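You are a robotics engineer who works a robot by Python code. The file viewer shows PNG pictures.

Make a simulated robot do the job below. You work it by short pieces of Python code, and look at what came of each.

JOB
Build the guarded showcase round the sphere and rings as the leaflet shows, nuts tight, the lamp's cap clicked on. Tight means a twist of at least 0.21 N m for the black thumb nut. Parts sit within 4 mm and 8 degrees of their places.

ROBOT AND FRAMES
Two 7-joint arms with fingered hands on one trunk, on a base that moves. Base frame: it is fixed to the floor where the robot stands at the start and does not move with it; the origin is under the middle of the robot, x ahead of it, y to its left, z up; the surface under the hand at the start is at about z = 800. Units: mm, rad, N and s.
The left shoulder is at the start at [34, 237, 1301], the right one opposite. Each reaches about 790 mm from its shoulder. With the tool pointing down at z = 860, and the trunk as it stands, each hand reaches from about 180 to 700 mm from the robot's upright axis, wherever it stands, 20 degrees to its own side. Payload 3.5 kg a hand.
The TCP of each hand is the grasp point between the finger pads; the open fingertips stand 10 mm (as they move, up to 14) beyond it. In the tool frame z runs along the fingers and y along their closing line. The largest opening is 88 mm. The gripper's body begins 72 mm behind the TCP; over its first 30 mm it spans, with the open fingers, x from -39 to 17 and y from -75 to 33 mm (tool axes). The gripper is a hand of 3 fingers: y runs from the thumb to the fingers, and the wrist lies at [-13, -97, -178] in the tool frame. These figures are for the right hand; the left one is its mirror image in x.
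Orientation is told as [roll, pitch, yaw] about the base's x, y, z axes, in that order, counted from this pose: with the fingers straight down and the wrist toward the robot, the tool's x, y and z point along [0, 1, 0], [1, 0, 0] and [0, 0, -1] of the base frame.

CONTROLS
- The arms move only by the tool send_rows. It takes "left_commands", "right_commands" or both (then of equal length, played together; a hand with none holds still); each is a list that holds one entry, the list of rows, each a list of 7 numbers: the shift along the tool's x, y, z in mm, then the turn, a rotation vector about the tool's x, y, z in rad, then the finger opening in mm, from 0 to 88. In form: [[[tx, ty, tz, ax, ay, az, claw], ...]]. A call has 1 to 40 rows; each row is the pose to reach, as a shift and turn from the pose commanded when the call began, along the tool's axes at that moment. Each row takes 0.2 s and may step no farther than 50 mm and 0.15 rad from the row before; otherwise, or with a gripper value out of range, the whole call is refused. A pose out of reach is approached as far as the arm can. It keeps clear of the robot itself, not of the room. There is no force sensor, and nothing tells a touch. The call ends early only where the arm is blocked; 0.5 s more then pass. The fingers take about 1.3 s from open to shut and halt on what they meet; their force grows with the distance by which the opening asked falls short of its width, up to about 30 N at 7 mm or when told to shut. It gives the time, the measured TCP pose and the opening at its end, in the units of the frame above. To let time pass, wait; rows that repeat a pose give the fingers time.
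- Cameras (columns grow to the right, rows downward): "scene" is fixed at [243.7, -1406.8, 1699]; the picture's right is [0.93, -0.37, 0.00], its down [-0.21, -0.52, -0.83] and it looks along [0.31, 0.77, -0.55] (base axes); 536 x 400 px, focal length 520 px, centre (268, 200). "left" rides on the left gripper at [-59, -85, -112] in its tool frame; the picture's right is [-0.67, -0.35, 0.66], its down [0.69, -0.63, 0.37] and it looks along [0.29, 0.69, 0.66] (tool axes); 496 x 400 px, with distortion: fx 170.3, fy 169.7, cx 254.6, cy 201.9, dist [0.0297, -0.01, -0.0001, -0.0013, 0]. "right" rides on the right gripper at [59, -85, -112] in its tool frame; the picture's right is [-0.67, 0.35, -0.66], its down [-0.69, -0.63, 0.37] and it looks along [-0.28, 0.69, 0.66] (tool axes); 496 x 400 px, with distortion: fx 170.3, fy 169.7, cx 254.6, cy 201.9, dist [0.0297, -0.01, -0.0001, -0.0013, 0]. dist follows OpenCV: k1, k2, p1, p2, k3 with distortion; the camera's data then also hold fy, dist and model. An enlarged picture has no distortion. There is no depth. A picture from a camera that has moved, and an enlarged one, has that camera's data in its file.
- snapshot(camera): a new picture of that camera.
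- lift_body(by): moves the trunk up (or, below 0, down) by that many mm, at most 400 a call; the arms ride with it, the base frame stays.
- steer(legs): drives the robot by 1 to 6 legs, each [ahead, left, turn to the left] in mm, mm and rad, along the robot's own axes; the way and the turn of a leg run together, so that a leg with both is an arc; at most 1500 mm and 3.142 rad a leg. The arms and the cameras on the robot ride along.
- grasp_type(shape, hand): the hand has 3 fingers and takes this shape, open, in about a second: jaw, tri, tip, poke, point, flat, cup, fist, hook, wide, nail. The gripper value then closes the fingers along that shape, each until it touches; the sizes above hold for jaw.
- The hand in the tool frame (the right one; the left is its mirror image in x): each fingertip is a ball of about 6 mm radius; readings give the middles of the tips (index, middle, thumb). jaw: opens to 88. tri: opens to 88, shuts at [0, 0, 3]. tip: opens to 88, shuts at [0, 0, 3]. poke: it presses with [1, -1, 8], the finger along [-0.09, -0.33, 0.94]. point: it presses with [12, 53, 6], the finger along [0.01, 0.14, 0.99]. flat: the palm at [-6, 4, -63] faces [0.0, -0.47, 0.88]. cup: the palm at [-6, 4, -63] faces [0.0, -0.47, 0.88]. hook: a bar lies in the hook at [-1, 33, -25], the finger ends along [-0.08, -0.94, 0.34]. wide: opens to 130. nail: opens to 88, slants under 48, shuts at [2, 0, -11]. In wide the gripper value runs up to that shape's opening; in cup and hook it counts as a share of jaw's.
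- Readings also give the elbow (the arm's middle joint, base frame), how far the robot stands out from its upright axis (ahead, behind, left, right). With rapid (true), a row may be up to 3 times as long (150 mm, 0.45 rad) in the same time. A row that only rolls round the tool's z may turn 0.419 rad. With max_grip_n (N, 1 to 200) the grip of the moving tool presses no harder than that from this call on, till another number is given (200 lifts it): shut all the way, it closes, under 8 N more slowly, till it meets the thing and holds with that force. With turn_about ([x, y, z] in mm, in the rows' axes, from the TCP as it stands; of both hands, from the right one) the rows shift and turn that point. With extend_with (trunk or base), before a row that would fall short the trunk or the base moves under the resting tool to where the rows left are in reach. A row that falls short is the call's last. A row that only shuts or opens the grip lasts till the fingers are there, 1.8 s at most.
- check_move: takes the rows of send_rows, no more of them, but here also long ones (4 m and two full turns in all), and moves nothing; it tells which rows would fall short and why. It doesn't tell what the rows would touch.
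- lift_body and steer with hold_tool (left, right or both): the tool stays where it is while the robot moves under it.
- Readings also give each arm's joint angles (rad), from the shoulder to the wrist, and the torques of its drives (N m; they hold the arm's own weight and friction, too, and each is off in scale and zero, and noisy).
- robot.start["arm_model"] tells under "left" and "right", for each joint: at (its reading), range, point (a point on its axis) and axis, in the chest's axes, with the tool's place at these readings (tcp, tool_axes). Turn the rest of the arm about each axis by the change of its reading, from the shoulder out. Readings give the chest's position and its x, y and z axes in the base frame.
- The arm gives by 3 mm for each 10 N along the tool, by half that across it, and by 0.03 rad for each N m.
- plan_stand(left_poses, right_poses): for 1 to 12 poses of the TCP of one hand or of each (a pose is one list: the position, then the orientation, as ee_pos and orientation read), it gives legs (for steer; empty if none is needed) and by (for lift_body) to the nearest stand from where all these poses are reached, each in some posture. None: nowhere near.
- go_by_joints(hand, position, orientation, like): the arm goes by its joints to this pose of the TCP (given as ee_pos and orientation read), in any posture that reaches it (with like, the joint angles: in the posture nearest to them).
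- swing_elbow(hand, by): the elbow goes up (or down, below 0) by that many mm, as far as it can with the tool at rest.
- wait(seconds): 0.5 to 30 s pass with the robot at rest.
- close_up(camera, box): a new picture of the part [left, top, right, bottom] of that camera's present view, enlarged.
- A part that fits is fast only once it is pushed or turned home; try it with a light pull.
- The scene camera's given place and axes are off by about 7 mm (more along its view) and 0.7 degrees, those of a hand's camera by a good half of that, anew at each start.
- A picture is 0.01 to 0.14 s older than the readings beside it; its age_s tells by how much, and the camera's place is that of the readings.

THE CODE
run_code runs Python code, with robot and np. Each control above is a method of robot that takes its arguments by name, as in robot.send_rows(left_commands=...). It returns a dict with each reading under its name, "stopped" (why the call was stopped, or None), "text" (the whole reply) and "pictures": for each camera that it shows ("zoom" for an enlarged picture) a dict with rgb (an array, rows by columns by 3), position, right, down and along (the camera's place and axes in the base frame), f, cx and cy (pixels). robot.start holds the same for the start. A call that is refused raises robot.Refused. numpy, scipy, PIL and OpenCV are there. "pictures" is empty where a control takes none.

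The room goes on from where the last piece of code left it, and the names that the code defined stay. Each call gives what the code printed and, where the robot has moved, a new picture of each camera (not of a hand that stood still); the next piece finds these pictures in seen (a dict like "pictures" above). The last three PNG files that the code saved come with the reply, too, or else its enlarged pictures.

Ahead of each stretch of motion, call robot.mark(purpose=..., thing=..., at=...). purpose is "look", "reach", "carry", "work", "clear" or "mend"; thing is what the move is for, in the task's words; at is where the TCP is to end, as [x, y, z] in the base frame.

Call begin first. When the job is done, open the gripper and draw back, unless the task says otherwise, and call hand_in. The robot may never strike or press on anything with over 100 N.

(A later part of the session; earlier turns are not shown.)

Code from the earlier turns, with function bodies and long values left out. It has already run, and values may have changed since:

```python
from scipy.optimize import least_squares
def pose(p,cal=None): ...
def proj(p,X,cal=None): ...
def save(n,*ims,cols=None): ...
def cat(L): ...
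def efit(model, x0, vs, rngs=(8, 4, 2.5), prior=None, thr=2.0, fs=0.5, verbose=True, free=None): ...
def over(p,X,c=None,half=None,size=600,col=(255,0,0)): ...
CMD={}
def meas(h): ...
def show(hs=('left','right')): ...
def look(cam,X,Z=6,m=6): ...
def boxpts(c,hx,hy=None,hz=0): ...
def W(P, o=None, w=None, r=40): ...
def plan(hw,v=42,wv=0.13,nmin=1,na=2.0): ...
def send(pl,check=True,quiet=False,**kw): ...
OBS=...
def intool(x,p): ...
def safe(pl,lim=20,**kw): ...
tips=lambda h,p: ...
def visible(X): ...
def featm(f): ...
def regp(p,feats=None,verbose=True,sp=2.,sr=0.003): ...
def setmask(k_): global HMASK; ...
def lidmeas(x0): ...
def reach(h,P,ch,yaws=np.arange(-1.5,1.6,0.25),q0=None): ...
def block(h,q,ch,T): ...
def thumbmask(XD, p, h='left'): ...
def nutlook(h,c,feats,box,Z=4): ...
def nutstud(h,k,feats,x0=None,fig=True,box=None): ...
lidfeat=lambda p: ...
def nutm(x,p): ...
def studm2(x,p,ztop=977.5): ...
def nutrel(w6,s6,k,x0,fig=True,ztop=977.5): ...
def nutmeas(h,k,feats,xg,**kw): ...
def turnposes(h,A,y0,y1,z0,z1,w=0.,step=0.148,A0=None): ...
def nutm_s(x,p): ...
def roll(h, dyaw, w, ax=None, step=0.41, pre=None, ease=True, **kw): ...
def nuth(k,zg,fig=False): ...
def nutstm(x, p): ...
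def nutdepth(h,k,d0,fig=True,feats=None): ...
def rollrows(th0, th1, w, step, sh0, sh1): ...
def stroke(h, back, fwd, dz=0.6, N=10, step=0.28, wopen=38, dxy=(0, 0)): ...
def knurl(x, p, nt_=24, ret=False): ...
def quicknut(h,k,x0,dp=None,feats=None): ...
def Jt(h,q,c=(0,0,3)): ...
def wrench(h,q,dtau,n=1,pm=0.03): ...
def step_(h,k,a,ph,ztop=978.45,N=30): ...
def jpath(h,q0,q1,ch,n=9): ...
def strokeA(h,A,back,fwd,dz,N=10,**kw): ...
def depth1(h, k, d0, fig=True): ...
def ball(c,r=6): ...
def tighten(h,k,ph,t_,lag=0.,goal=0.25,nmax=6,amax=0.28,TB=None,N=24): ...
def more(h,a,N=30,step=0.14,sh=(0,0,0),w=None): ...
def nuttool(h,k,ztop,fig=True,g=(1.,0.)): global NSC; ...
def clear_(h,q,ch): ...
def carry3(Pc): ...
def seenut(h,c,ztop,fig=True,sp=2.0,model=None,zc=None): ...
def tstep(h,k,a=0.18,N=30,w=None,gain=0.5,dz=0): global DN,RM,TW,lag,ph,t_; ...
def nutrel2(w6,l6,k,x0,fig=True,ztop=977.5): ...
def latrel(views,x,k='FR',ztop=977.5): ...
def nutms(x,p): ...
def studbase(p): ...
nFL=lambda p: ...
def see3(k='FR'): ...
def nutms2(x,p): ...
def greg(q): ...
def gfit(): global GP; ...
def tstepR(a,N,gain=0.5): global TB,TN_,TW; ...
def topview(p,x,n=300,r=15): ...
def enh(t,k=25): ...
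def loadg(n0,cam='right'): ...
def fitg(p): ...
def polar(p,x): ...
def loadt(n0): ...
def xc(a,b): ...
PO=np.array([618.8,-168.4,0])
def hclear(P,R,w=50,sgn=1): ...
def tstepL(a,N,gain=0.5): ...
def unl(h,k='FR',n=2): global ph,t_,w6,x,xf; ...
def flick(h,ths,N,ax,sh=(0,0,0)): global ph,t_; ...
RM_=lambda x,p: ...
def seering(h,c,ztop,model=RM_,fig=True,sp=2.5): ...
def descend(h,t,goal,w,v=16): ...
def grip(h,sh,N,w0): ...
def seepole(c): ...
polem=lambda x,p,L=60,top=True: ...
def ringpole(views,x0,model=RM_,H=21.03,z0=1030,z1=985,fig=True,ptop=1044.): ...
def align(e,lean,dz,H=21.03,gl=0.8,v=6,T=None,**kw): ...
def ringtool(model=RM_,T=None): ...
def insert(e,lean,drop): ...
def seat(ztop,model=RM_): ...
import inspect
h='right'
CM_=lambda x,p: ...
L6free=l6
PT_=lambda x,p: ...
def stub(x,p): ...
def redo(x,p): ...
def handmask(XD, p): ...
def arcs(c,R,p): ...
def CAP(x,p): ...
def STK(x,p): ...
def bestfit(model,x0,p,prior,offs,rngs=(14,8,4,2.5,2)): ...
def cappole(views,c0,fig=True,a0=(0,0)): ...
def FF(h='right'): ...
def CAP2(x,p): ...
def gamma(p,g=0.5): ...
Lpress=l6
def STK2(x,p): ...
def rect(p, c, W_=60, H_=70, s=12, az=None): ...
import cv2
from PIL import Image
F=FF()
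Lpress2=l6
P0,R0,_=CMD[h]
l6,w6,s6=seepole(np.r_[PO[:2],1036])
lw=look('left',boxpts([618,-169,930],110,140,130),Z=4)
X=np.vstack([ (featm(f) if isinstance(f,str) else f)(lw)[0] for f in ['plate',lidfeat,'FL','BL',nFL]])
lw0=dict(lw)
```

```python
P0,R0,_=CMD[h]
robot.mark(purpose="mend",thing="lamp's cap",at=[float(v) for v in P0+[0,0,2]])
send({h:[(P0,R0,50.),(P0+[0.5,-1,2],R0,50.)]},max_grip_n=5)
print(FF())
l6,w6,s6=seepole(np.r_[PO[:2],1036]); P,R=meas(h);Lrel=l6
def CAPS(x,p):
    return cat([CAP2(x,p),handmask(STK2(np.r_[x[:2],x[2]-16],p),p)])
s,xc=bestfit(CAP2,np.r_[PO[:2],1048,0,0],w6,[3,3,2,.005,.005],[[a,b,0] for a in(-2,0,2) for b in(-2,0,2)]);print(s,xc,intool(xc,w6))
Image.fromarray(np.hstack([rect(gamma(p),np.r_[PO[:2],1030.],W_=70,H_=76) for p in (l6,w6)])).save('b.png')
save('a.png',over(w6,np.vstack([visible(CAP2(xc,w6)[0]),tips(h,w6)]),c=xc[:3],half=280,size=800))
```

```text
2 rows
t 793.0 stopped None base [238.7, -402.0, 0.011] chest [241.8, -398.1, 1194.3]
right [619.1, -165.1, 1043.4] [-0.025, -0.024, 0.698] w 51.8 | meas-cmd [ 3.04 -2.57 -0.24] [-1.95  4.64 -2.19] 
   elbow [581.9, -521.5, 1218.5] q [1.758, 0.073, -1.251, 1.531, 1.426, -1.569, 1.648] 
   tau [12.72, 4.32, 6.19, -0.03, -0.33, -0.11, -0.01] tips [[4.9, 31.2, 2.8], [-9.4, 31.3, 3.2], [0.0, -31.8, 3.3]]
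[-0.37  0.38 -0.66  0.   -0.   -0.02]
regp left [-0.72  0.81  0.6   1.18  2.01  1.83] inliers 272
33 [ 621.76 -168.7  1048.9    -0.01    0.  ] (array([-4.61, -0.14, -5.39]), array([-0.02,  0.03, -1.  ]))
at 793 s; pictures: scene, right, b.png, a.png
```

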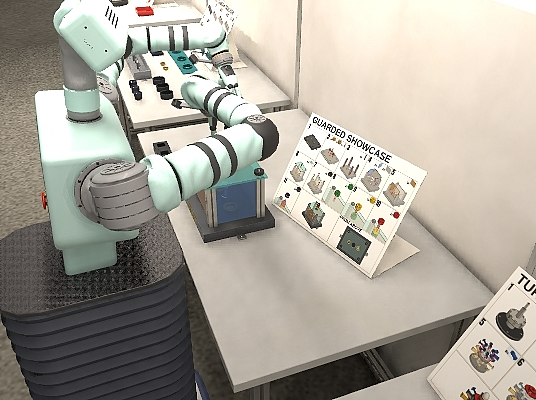

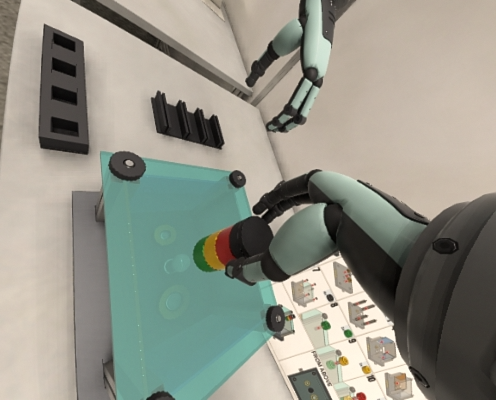

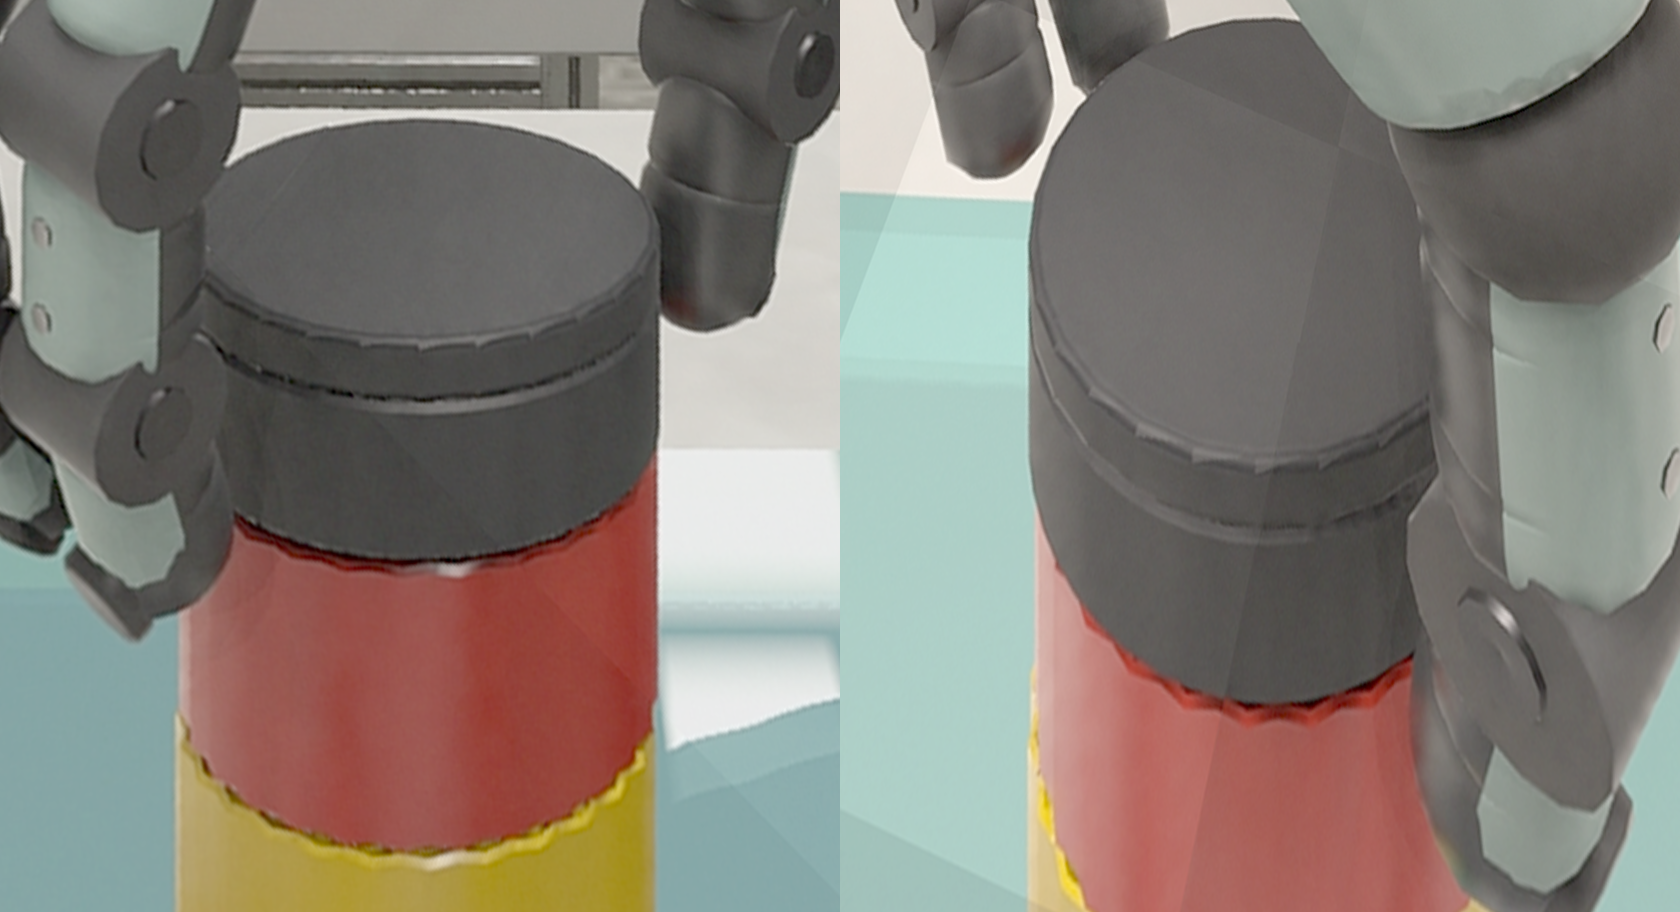

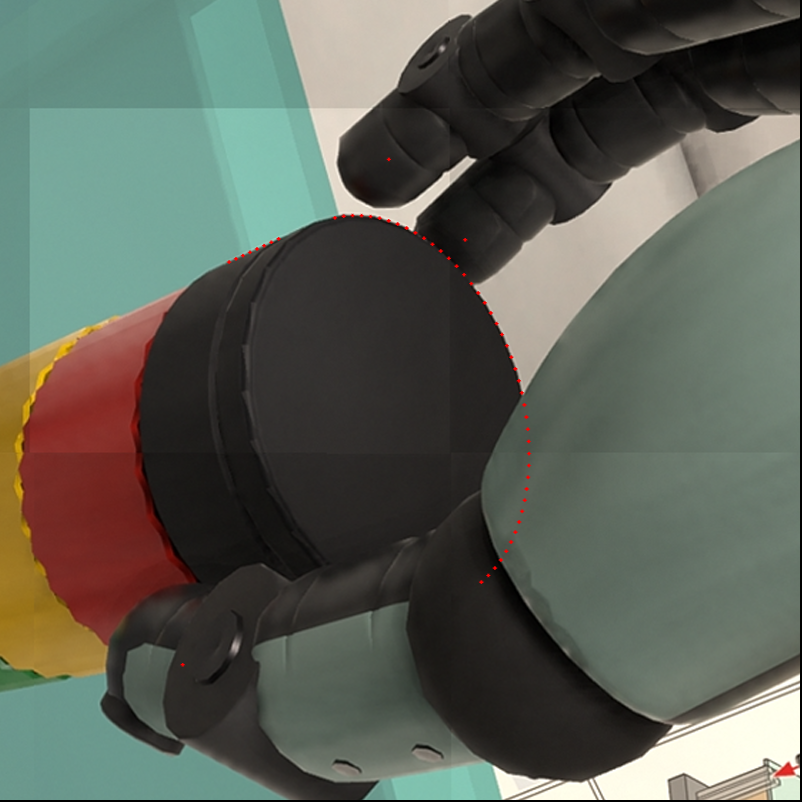

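```python
robot.mark(purpose="work",thing="lamp's cap",at=[618,-167,1046])
grip(h,[-2.7,0.5,-0.3],5,48);print(FF())
P0,R0,_=CMD[h]
send({h:[(P0+[0,0,1.2],R0,0.),(P0+[0,0,2.4],R0,0.),(P0+[0,0,3.2],R0,0.)]},max_grip_n=5)
print(FF())
l6,w6,s6=seepole(np.r_[PO[:2],1036]); P,R=meas(h);Lpull3=l6
Image.fromarray(np.hstack([rect(gamma(p),np.r_[PO[:2],1030.],W_=70,H_=76) for p in (l6,w6)])).save('b.png')
```

```text
t 794.5 stopped None base [238.7, -402.0, 0.011] chest [242.0, -397.8, 1194.3]
right [620.7, -165.6, 1043.8] [-0.025, -0.024, 0.698] w 33.0 | meas-cmd [ 2.53 -1.32 -0.22] [-1.95  4.64 -2.19] 
   elbow [581.6, -524.7, 1216.2] q [1.756, 0.079, -1.25, 1.532, 1.428, -1.567, 1.642] 
   tau [12.21, 4.6, 6.03, 0.57, -0.39, -0.07, 0.02] tips [[5.1, 19.4, 2.5], [-9.2, 19.7, 3.9], [0.3, -28.2, 3.1]]
[-0.13  0.67 -0.44 -0.   -0.   -0.  ]
3 rows
t 795.3 stopped None base [238.7, -402.0, 0.011] chest [241.6, -396.1, 1193.9]
right [620.8, -165.3, 1046.2] [-0.025, -0.024, 0.698] w 32.3 | meas-cmd [ 2.63 -1.02 -1.02] [-1.95  4.64 -2.19] 
   elbow [585.1, -524.8, 1221.3] q [1.759, 0.084, -1.246, 1.539, 1.433, -1.573, 1.646] 
   tau [13.92, 5.91, 7.72, 0.63, -0.44, -0.3, -0.02] tips [[5.1, 19.4, 2.5], [-9.9, 19.9, 4.2], [-0.2, -26.6, 2.0]]
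[-1.92 -2.63 -6.25 -0.    0.    0.01]
regp left [-1.54  0.42 -1.69 -0.77 -1.3   4.46] inliers 276
at 795 s; pictures: scene, right, b.png
```

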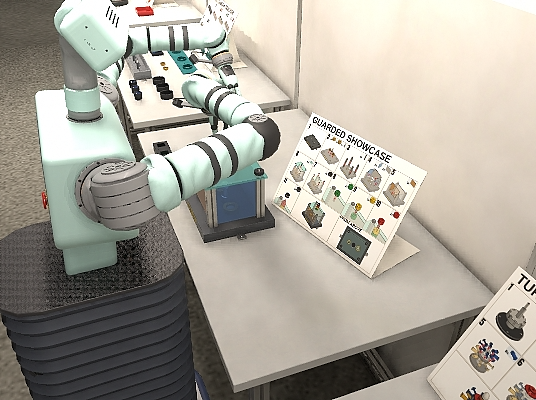

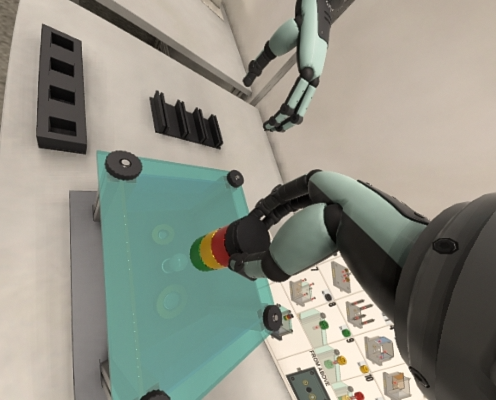

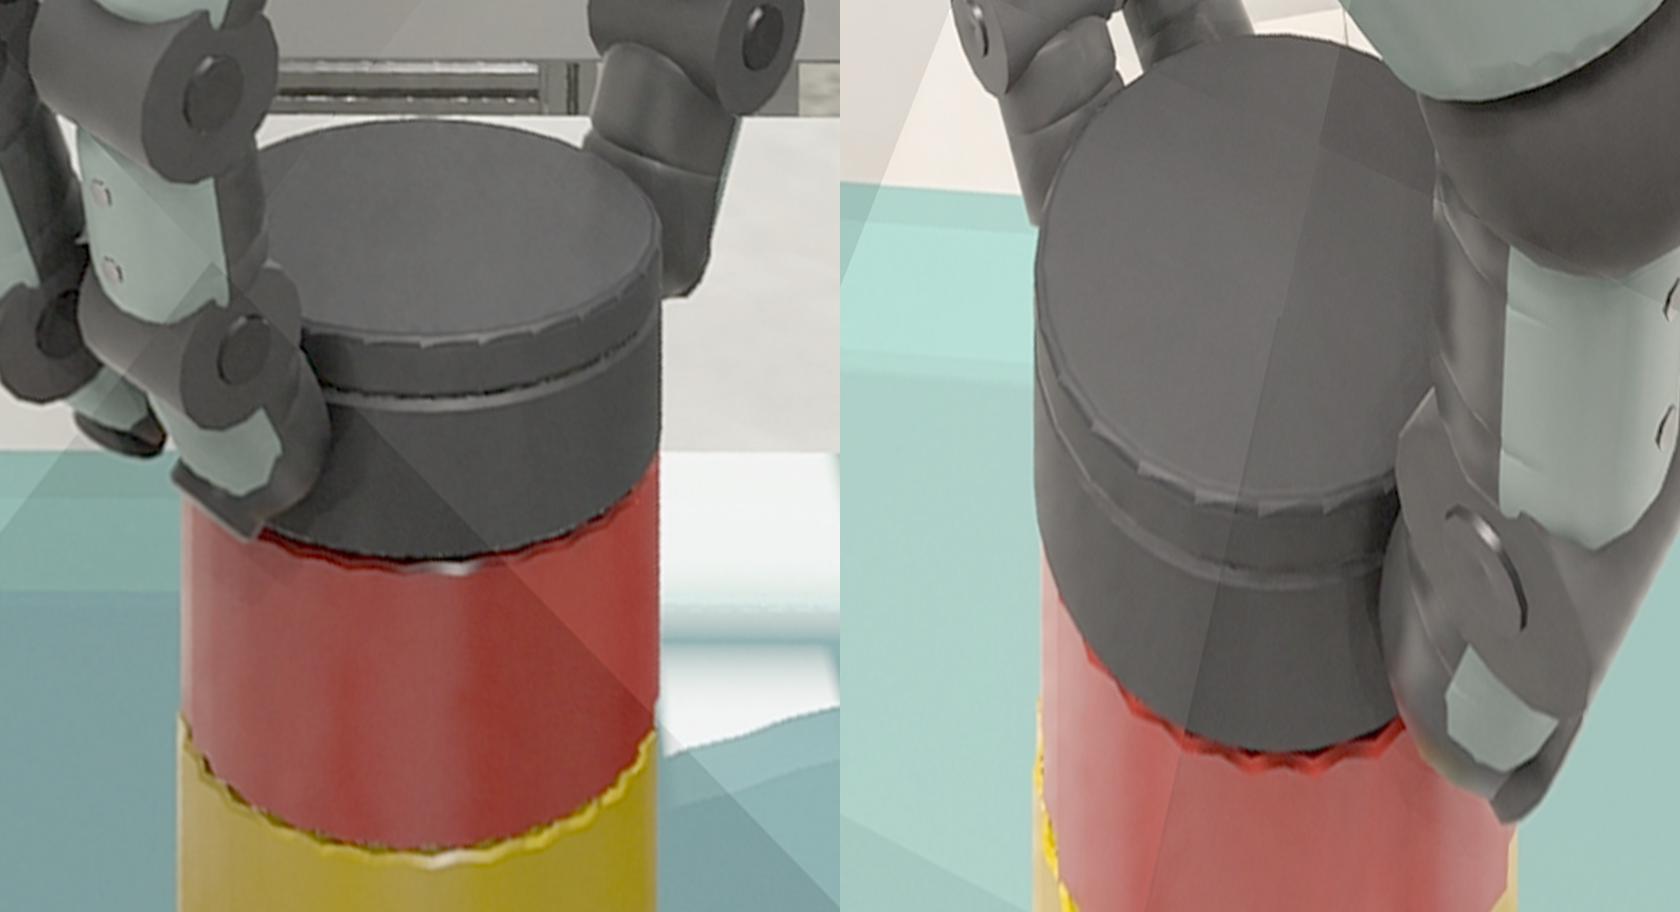

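```python
P0,R0,_=CMD[h]
OBS['capon']=([618.8,-168.4,1007],[20,20,41],np.eye(3))
robot.mark(purpose="clear",thing="lamp's cap",at=[590,-400,1090])
send({h:[(P0,R0,56.)]},max_grip_n=5)
PL=CMD['left'][0]
pl=plan({h:[W(P0+[0,0,42],None,60,r=20),W([595,-300,1100],0.7,60,r=40),W([590,-410,1085],0.7,60)],'left':[W(PL+[-20,70,25],None,60)]},42,0.13,1,2.0)
print([hclear(*p).round() for p in pl[h]])
safe(pl,lim=15)
```

```text
1 rows
t 796.7 stopped None base [238.7, -402.0, 0.011] chest [240.9, -397.2, 1193.8]
right [620.1, -166.5, 1047.0] [-0.024, -0.023, 0.697] w 55.7 | meas-cmd [ 1.93 -2.22 -0.22] [-1.83  6.05 -3.17] 
   elbow [583.6, -521.4, 1220.3] q [1.763, 0.084, -1.244, 1.539, 1.436, -1.574, 1.644] 
   tau [12.32, 4.53, 6.09, 0.12, -0.32, -0.07, 0.01] tips [[4.9, 34.1, 3.0], [-9.8, 34.3, 2.9], [0.0, -35.3, 2.4]]
[np.float64(3.0), np.float64(31.0), np.float64(36.0), np.float64(43.0), np.float64(69.0), np.float64(100.0), np.float64(120.0), np.float64(129.0), np.float64(135.0)]
right end elbow [ 570.82 -764.54 1237.38] q [ 1.56  0.89 -1.08  2.38  1.66 -1.64  1.67] bad [] column 234 
   near: {}
left end elbow [ 392.02  127.36 1211.48] q [ 0.82  1.53 -0.53  1.25  2.84 -1.97 -0.71] bad [] column 305 
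   near: {}
9 rows
t 799.0 stopped None base [238.7, -402.0, 0.011] chest [244.4, -399.0, 1188.0]
right [589.7, -410.3, 1085.9] [-0.002, -0.002, 0.701] w 59.6 | meas-cmd [-0.3 -0.3  0.9] [-0.24 -2.82  1.  ] 
   elbow [571.9, -766.2, 1243.6] q [1.597, 0.89, -1.075, 2.384, 1.688, -1.648, 1.686] 
   tau [11.64, 2.9, 4.9, -1.03, -0.24, -0.16, 0.02] tips [[5.7, 35.4, 3.2], [-8.9, 36.3, 3.0], [0.1, -37.1, 2.2]]
left [681.1, 77.4, 1078.6] [-0.002, 0.0, -1.35] w 61.6 | meas-cmd [ 1.1 -2.6 -1.4] [-0.44  1.95  0.  ] 
   elbow [387.2, 129.0, 1221.9] q [0.866, 1.585, -0.618, 1.274, 2.883, -1.927, -0.749] 
   tau [10.72, 10.53, 7.69, -0.59, 0.09, 0.5, 0.08] tips [[-5.1, 35.5, 2.8], [9.0, 36.0, 3.4], [-0.4, -36.0, 3.0]]
at 799 s; pictures: scene, right, left
```

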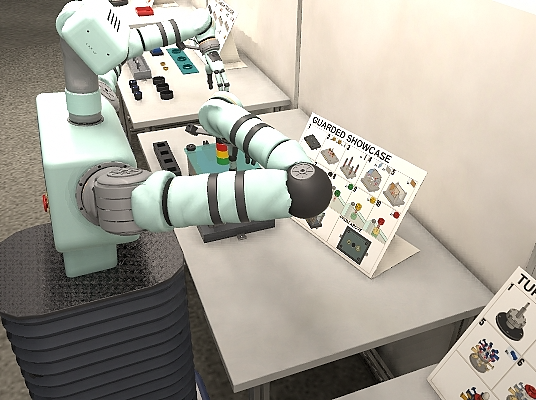

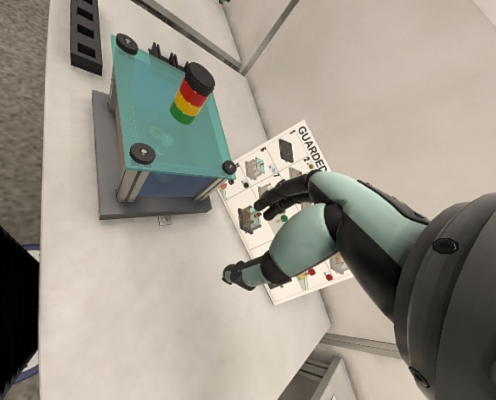

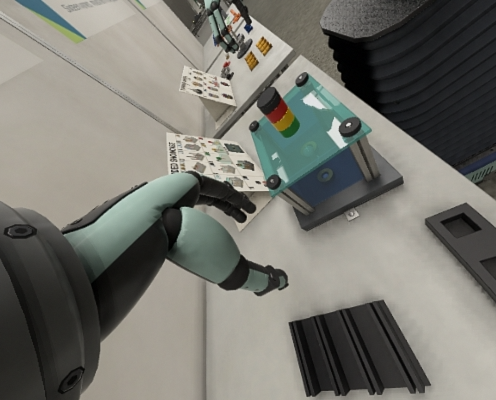

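```python
setmask('open')
lw=look('left',boxpts([618,-169,925],110,140,135),Z=5);rw=look('right',boxpts([618,-169,925],110,140,135),Z=5)
def upright(p,c,half,size=950,g=0.7):
    o,_=pose(p);a=(c-o)/np.linalg.norm(c-o);r=np.cross(a,[0,0,1.]);r/=np.linalg.norm(r);d=np.cross(a,r)
    u,v=np.meshgrid(np.linspace(-half,half,size),np.linspace(-half,half,size));X=c+u[...,None]*r+v[...,None]*d
    q=proj(p,X.reshape(-1,3)).reshape(size,size,2).astype(np.float32);return cv2.remap(gamma(p,g)['rgb'],q[...,0],q[...,1],cv2.INTER_CUBIC)
c=np.array([618,-169,930.])
Image.fromarray(np.hstack([upright(lw,c,165),upright(rw,c,165)])).save('a.png')
sl=look('scene',boxpts([881,-373,932],90,220,140));print(sl['rgb'].shape)
im=Image.fromarray(sl['rgb']);im.thumbnail((1500,1500));im.save('b.png')
rl=look('right',boxpts([881,-373,932],90,220,140),Z=5);Image.fromarray(upright(rl,np.array([881,-373,932.]),240,1400,1.0)).save('c.png')
```

```text
(1161, 955, 3)
at 799 s; pictures: a.png, b.png, c.png
```

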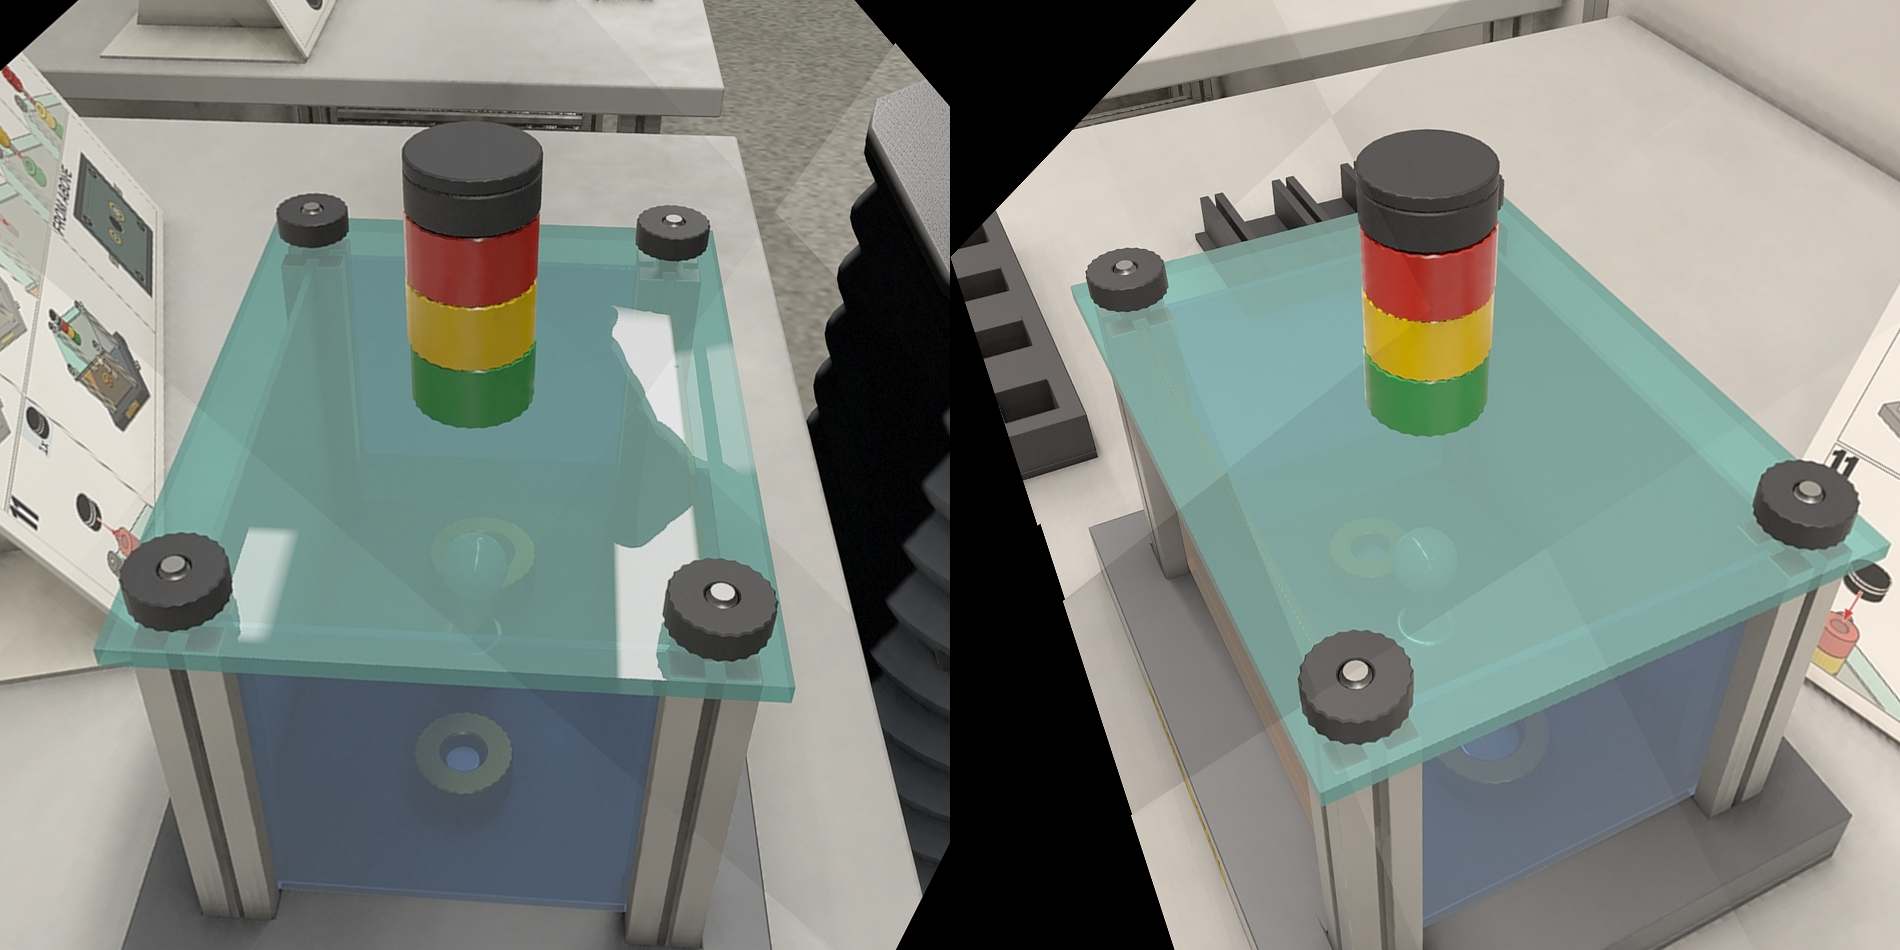

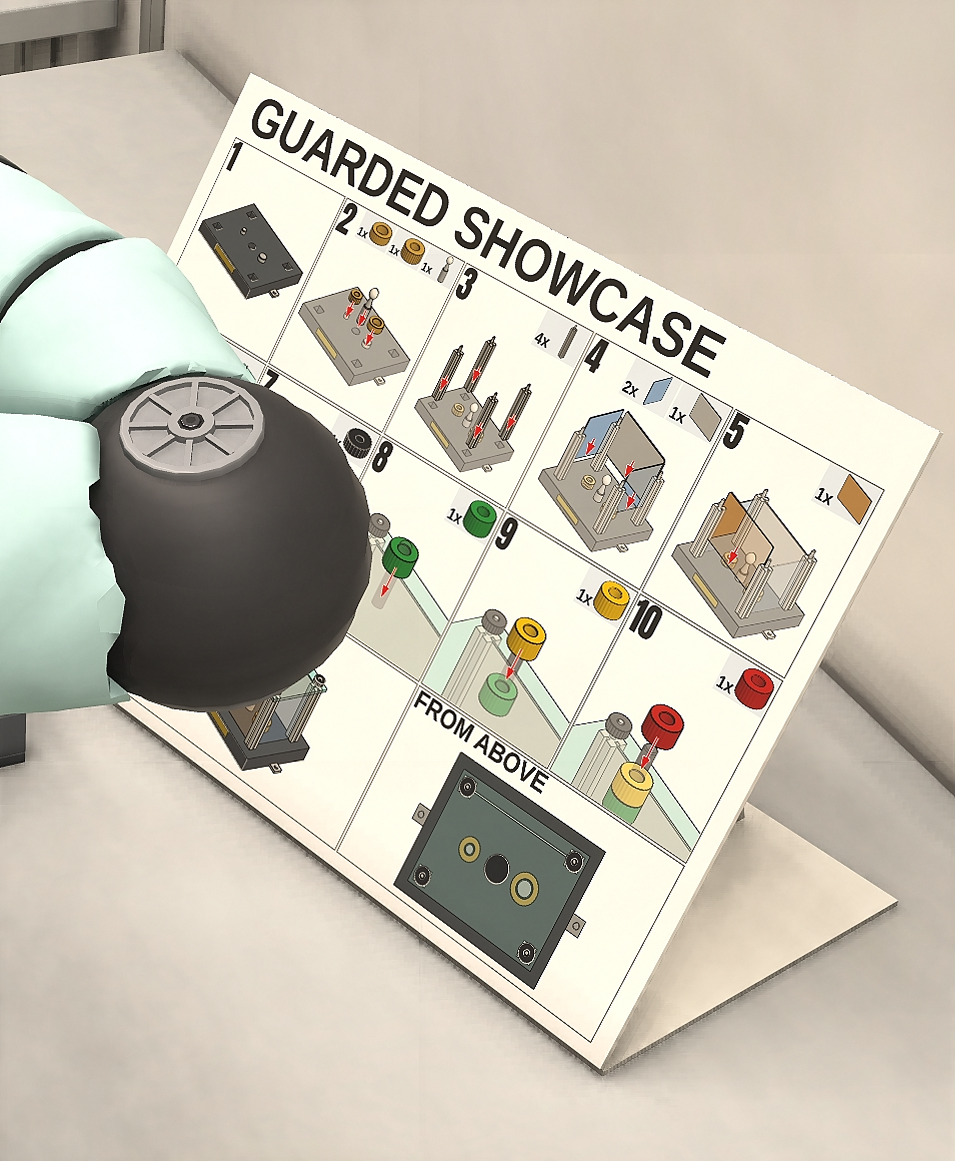

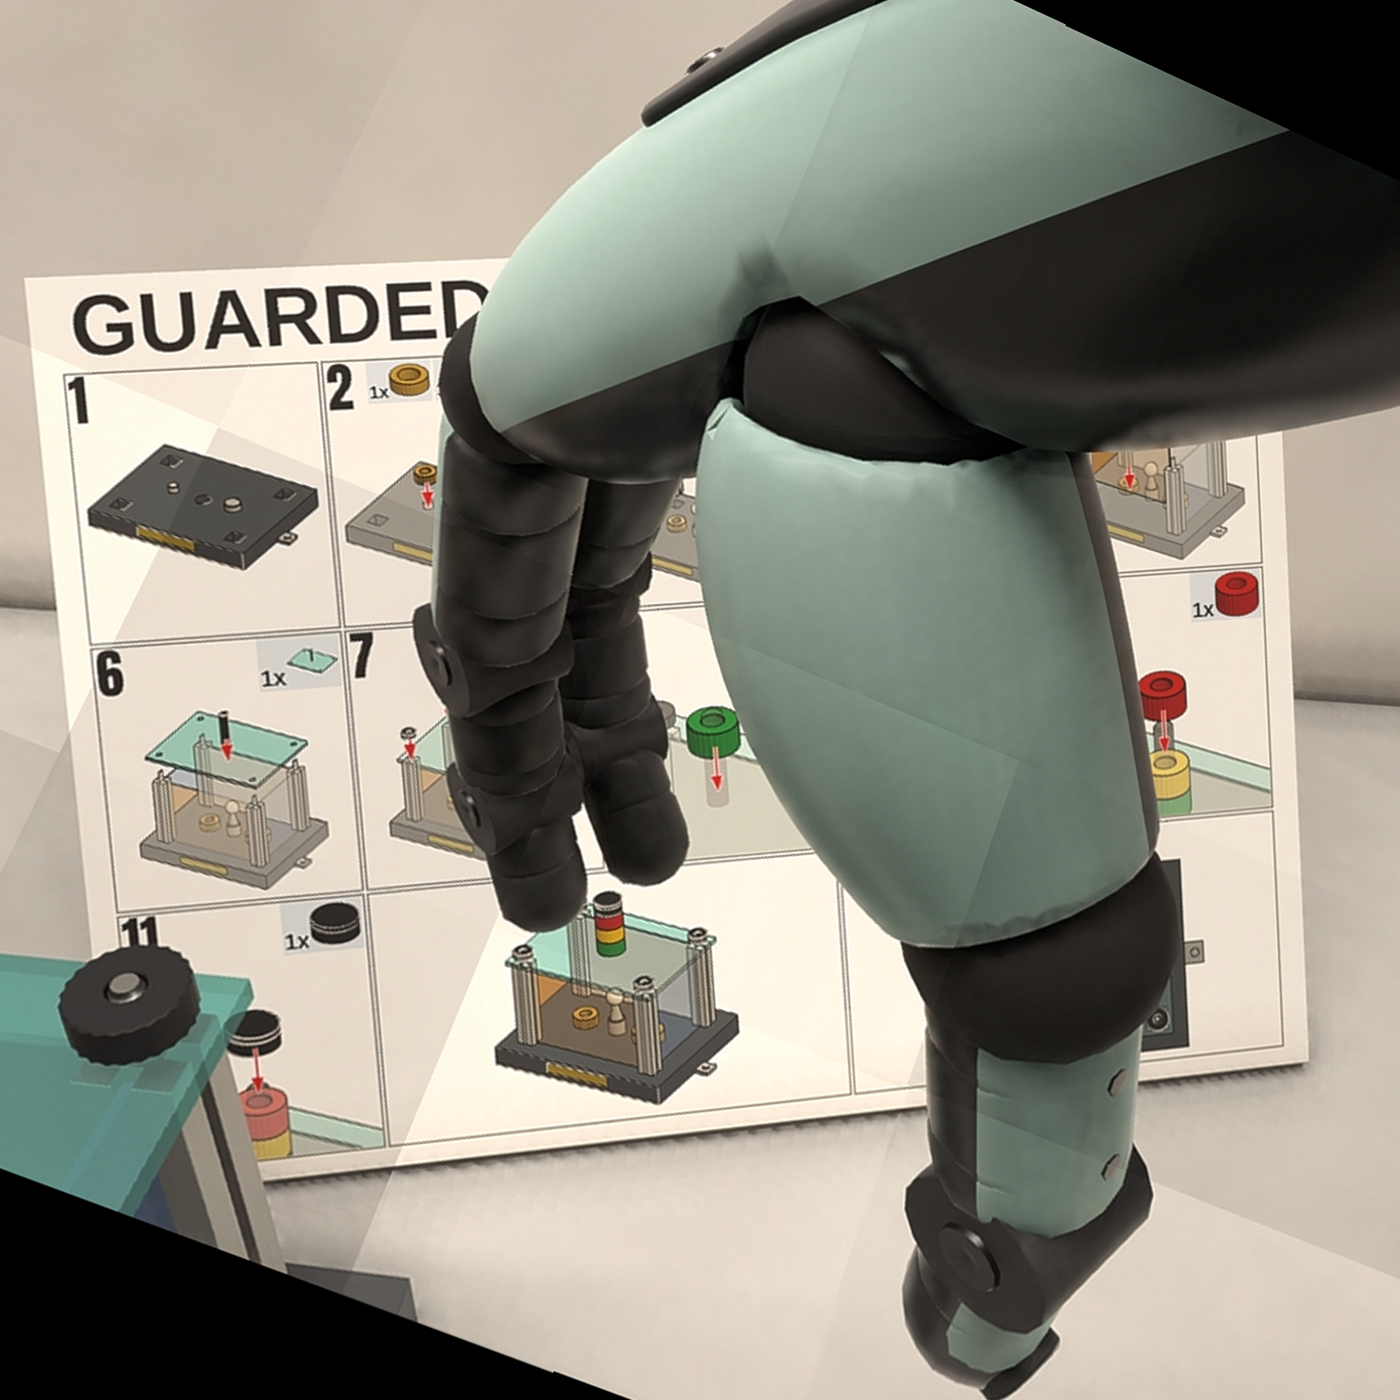

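```python
regp(lw,['plate',lidfeat,'FL','BL',nFL])
X=np.vstack([(featm(f) if isinstance(f,str) else f)(lw)[0] for f in ['plate',lidfeat,'FL','BL',nFL]])
s,xc=bestfit(CAP2,np.r_[PO[:2],1048,0,0],lw,[1,0.5,3,.01,.01],[[0,0,d] for d in(-1,0,1)]);print('cap',s,xc)
save('a.png',over(lw,np.vstack([visible(X),visible(CAP2(xc,lw)[0])]),c=np.array([618,-169,930.]),half=450,size=1100))
def topview(p,c,half=19,size=450):
    u,v=np.meshgrid(np.linspace(-half,half,size),np.linspace(-half,half,size));X=c+u[...,None]*np.array([1.,0,0])-v[...,None]*np.array([0,1.,0])
    q=proj(p,X.reshape(-1,3)).reshape(size,size,2).astype(np.float32);return cv2.remap(gamma(p,0.6)['rgb'],q[...,0],q[...,1],cv2.INTER_CUBIC)
rows=[np.hstack([topview(p,np.array([*n,976.5])) for n in ((546.4,-267.5),(686.3,-270.3))]) for p in (L6free,Lpull3)]
Image.fromarray(np.vstack(rows)).save('b.png')
```

```text
regp left [-0.79 -0.98 -0.48 -1.17  1.04  2.84] inliers 297
cap 40 [ 618.66 -168.34 1048.98   -0.15   -0.  ]
at 799 s; pictures: a.png, b.png
```

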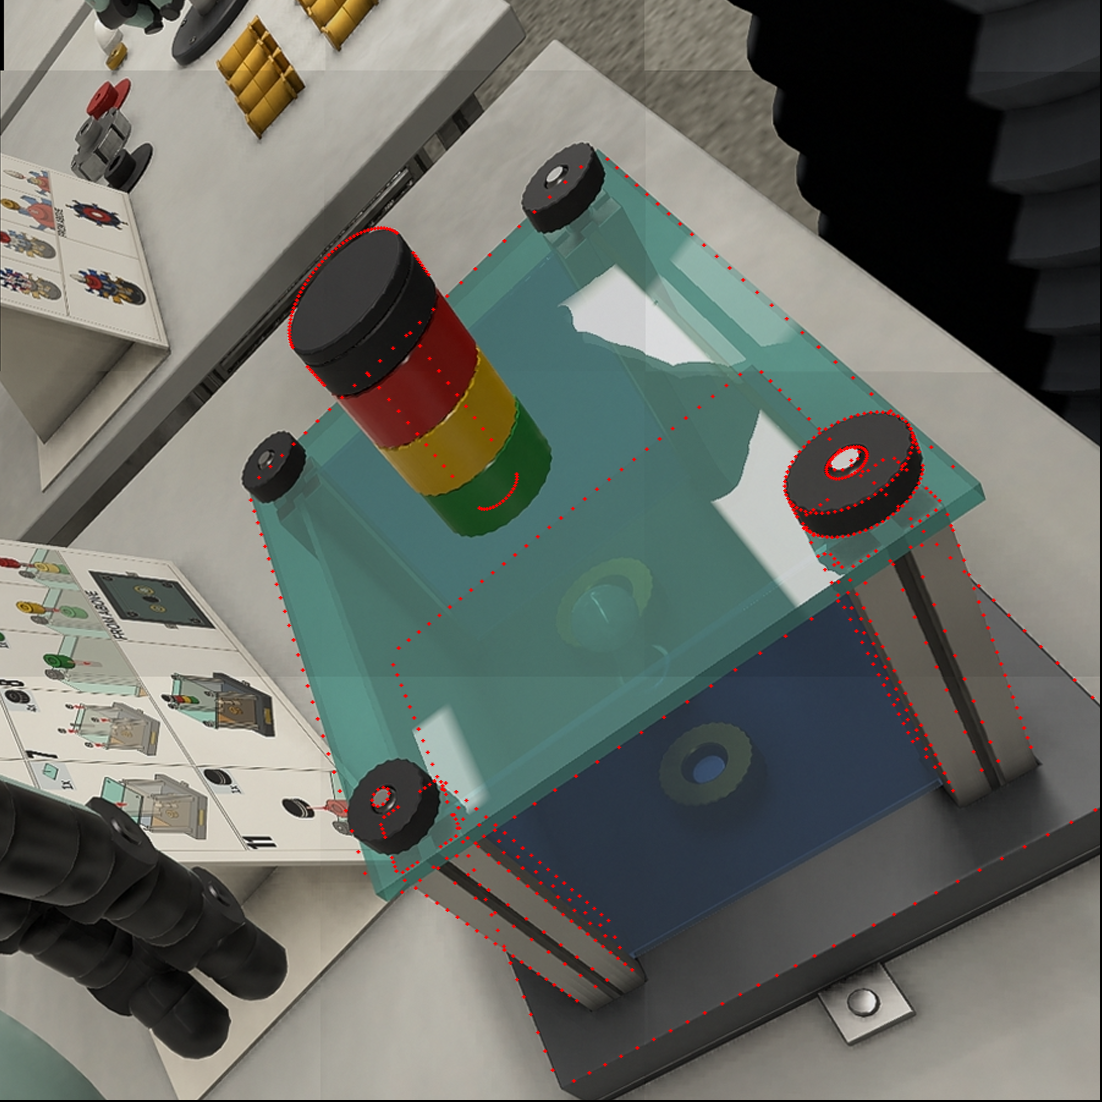

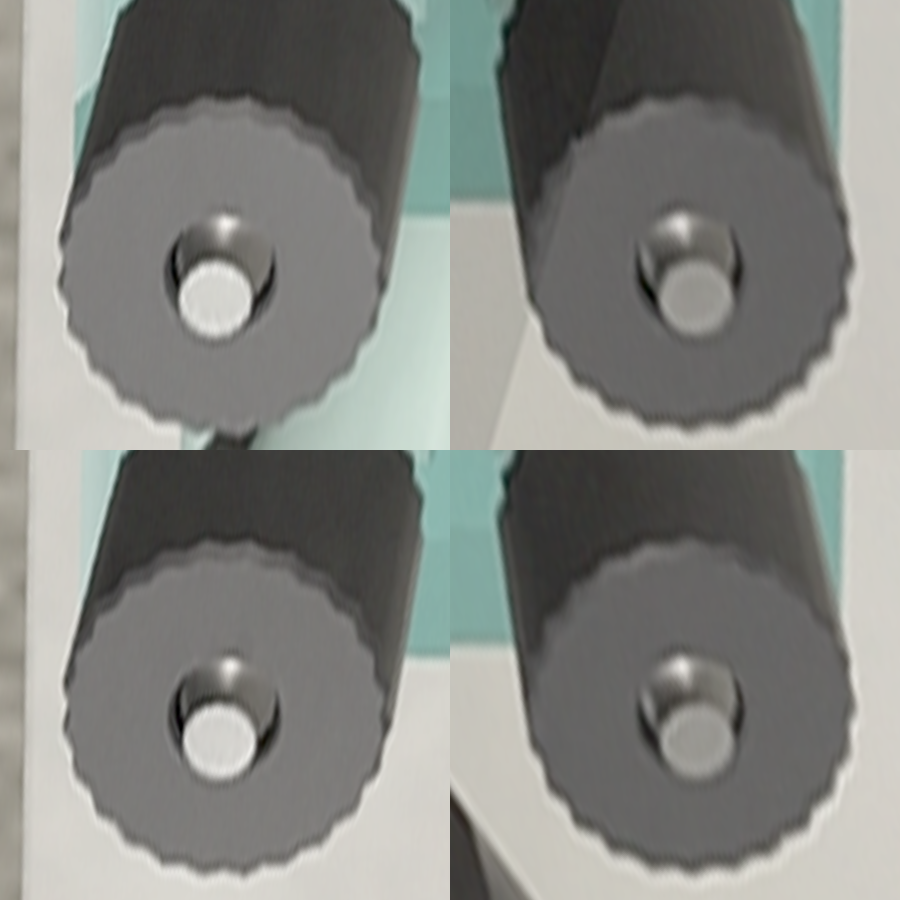

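```python
regp(rw,['plate',lidfeat,'FR','BR'])
xc=efit(CAP2,np.r_[PO[:2],1048,0,0],[lw,rw],prior=[2,2,2,.05,.05],rngs=(6,4,2.5,2));print('cap, two cameras',xc)
from scipy.ndimage import map_coordinates,gaussian_filter1d
def knurl(p,n,zt=976.3,N=24):
    a=np.linspace(0,2*np.pi,480,endpoint=False);r=np.arange(11.5,16,0.04)
    X=np.stack([n[0]+np.outer(np.cos(a),r),n[1]+np.outer(np.sin(a),r),np.full((len(a),len(r)),zt)],-1)
    q=proj(p,X.reshape(-1,3));g=p['rgb'].astype(float).mean(2)**0.6;I=map_coordinates(g,[q[:,1],q[:,0]],order=3).reshape(len(a),len(r))
    D=np.abs(gaussian_filter1d(I,3,axis=1,order=1));k=D.argmax(1);e=r[k];w=D.max(1)
    o,_=pose(p);far=np.cos(a-np.arctan2(n[1]-o[1],n[0]-o[0]))>0.1
    px=n[0]+e*np.cos(a);py=n[1]+e*np.sin(a)
    def f(y):
        aa=np.arctan2(py-y[1],px-y[0]);return (np.hypot(px-y[0],py-y[1])-y[2]-y[3]*np.cos(N*aa)-y[4]*np.sin(N*aa))[far]
    s=least_squares(f,[n[0],n[1],13.7,0.01,0.01],loss='cauchy',f_scale=0.1);y=s.x
    return y[:3].round(2),round(np.hypot(y[3],y[4]),2),round(np.degrees(np.arctan2(y[4],y[3])/N),2)
l6f=look('left',boxpts([618,-169,975],100,130,20),Z=6);l6f['dp']=lw['dp'].copy()
for nm,n in (('FR',(546.4,-267.5)),('BR',(686.3,-270.3))):
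    for k,p in (('before',L6free),('press1',Lpress),('press2',Lpress2),('released',Lrel),('pull',Lpull3),('now',l6f)): print(nm,k,knurl(p,n))
```

```text
regp right [-1.16 -1.5   0.43  5.14 -2.24 -0.49] inliers 250
fit [ 618.5939 -168.825  1049.8207   -0.0049   -0.0018] inl [(58, 64), (58, 64)] in1px 1.00 med 0.18
cap, two cameras [ 618.59 -168.83 1049.82   -0.     -0.  ]
FR before (array([ 546.39, -269.55,   14.12]), np.float64(0.04), np.float64(2.22))
FR press1 (array([ 546.59, -269.47,   14.  ]), np.float64(0.07), np.float64(7.25))
FR press2 (array([ 546.53, -269.34,   13.95]), np.float64(0.11), np.float64(-7.27))
FR released (array([ 546.56, -269.49,   13.97]), np.float64(0.08), np.float64(-7.16))
FR pull (array([ 546.59, -269.41,   14.02]), np.float64(0.05), np.float64(5.33))
FR now (array([ 546.41, -269.7 ,   14.1 ]), np.float64(0.1), np.float64(-1.6))
BR before (array([ 687.12, -271.99,   14.04]), np.float64(0.03), np.float64(-5.56))
BR press1 (array([ 687.41, -271.97,   13.94]), np.float64(0.05), np.float64(2.02))
BR press2 (array([ 687.42, -272.03,   13.75]), np.float64(0.12), np.float64(-0.08))
BR released (array([ 687.44, -269.42,   14.84]), np.float64(0.35), np.float64(2.06))
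BR pull (array([ 687.35, -272.  ,   13.95]), np.float64(0.07), np.float64(2.1))
BR now (array([ 687.04, -272.2 ,   14.03]), np.float64(0.09), np.float64(-5.54))
at 799 s; pictures: 5539_zoom.png, 5540_zoom.png, 5541_zoom.png
```

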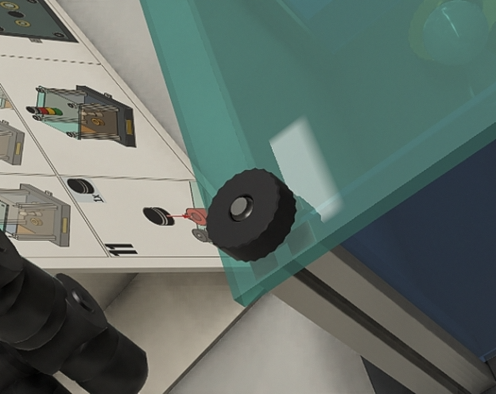

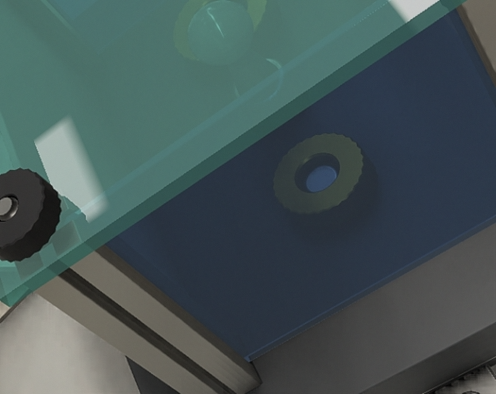

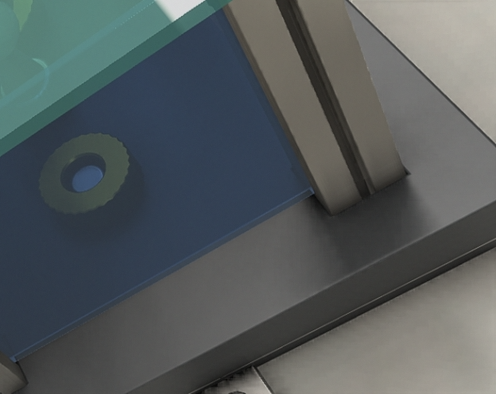

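```python
amp=[(N,knurl(Lpull3,(546.5,-269.4),N=N)[1],knurl(Lpull3,(687.2,-272),N=N)[1]) for N in range(18,28)];print(amp)
N=max(amp,key=lambda r:r[1]+r[2])[0];print(N)
for nm,n in (('FR',(546.5,-269.4)),('BR',(687.2,-272))):
    for k,p in (('before',L6free),('press1',Lpress),('press2',Lpress2),('released',Lrel),('pull',Lpull3),('now',l6f)): print(nm,k,knurl(p,n,N=N))
```

```text
[(18, np.float64(0.06), np.float64(0.08)), (19, np.float64(0.08), np.float64(0.09)), (20, np.float64(0.1), np.float64(0.08)), (21, np.float64(0.16), np.float64(0.17)), (22, np.float64(0.11), np.float64(0.15)), (23, np.float64(0.18), np.float64(0.16)), (24, np.float64(0.21), np.float64(0.2)), (25, np.float64(0.18), np.float64(0.18)), (26, np.float64(0.13), np.float64(0.07)), (27, np.float64(0.02), np.float64(0.06))]
24
FR before (array([ 546.11, -271.41,   13.83]), np.float64(0.16), np.float64(6.47))
FR press1 (array([ 546.38, -270.92,   13.7 ]), np.float64(0.23), np.float64(6.51))
FR press2 (array([ 546.32, -270.58,   13.65]), np.float64(0.22), np.float64(6.83))
FR released (array([ 546.3 , -270.91,   13.68]), np.float64(0.23), np.float64(7.06))
FR pull (array([ 546.4 , -270.97,   13.69]), np.float64(0.21), np.float64(7.01))
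FR now (array([ 546.24, -271.5 ,   13.86]), np.float64(0.13), np.float64(7.13))
BR before (array([ 687.62, -274.04,   13.74]), np.float64(0.14), np.float64(-0.75))
BR press1 (array([ 687.83, -273.78,   13.56]), np.float64(0.2), np.float64(-0.29))
BR press2 (array([ 687.69, -273.55,   13.49]), np.float64(0.2), np.float64(-0.7))
BR released (array([ 687.28, -273.27,   13.97]), np.float64(0.21), np.float64(0.31))
BR pull (array([ 687.83, -273.62,   13.68]), np.float64(0.2), np.float64(-0.2))
BR now (array([ 687.57, -274.11,   13.85]), np.float64(0.12), np.float64(0.17))
at 799 s; pictures: none, as the robot has not moved
```

Request:
hand_in()

```text
Handed in.
```

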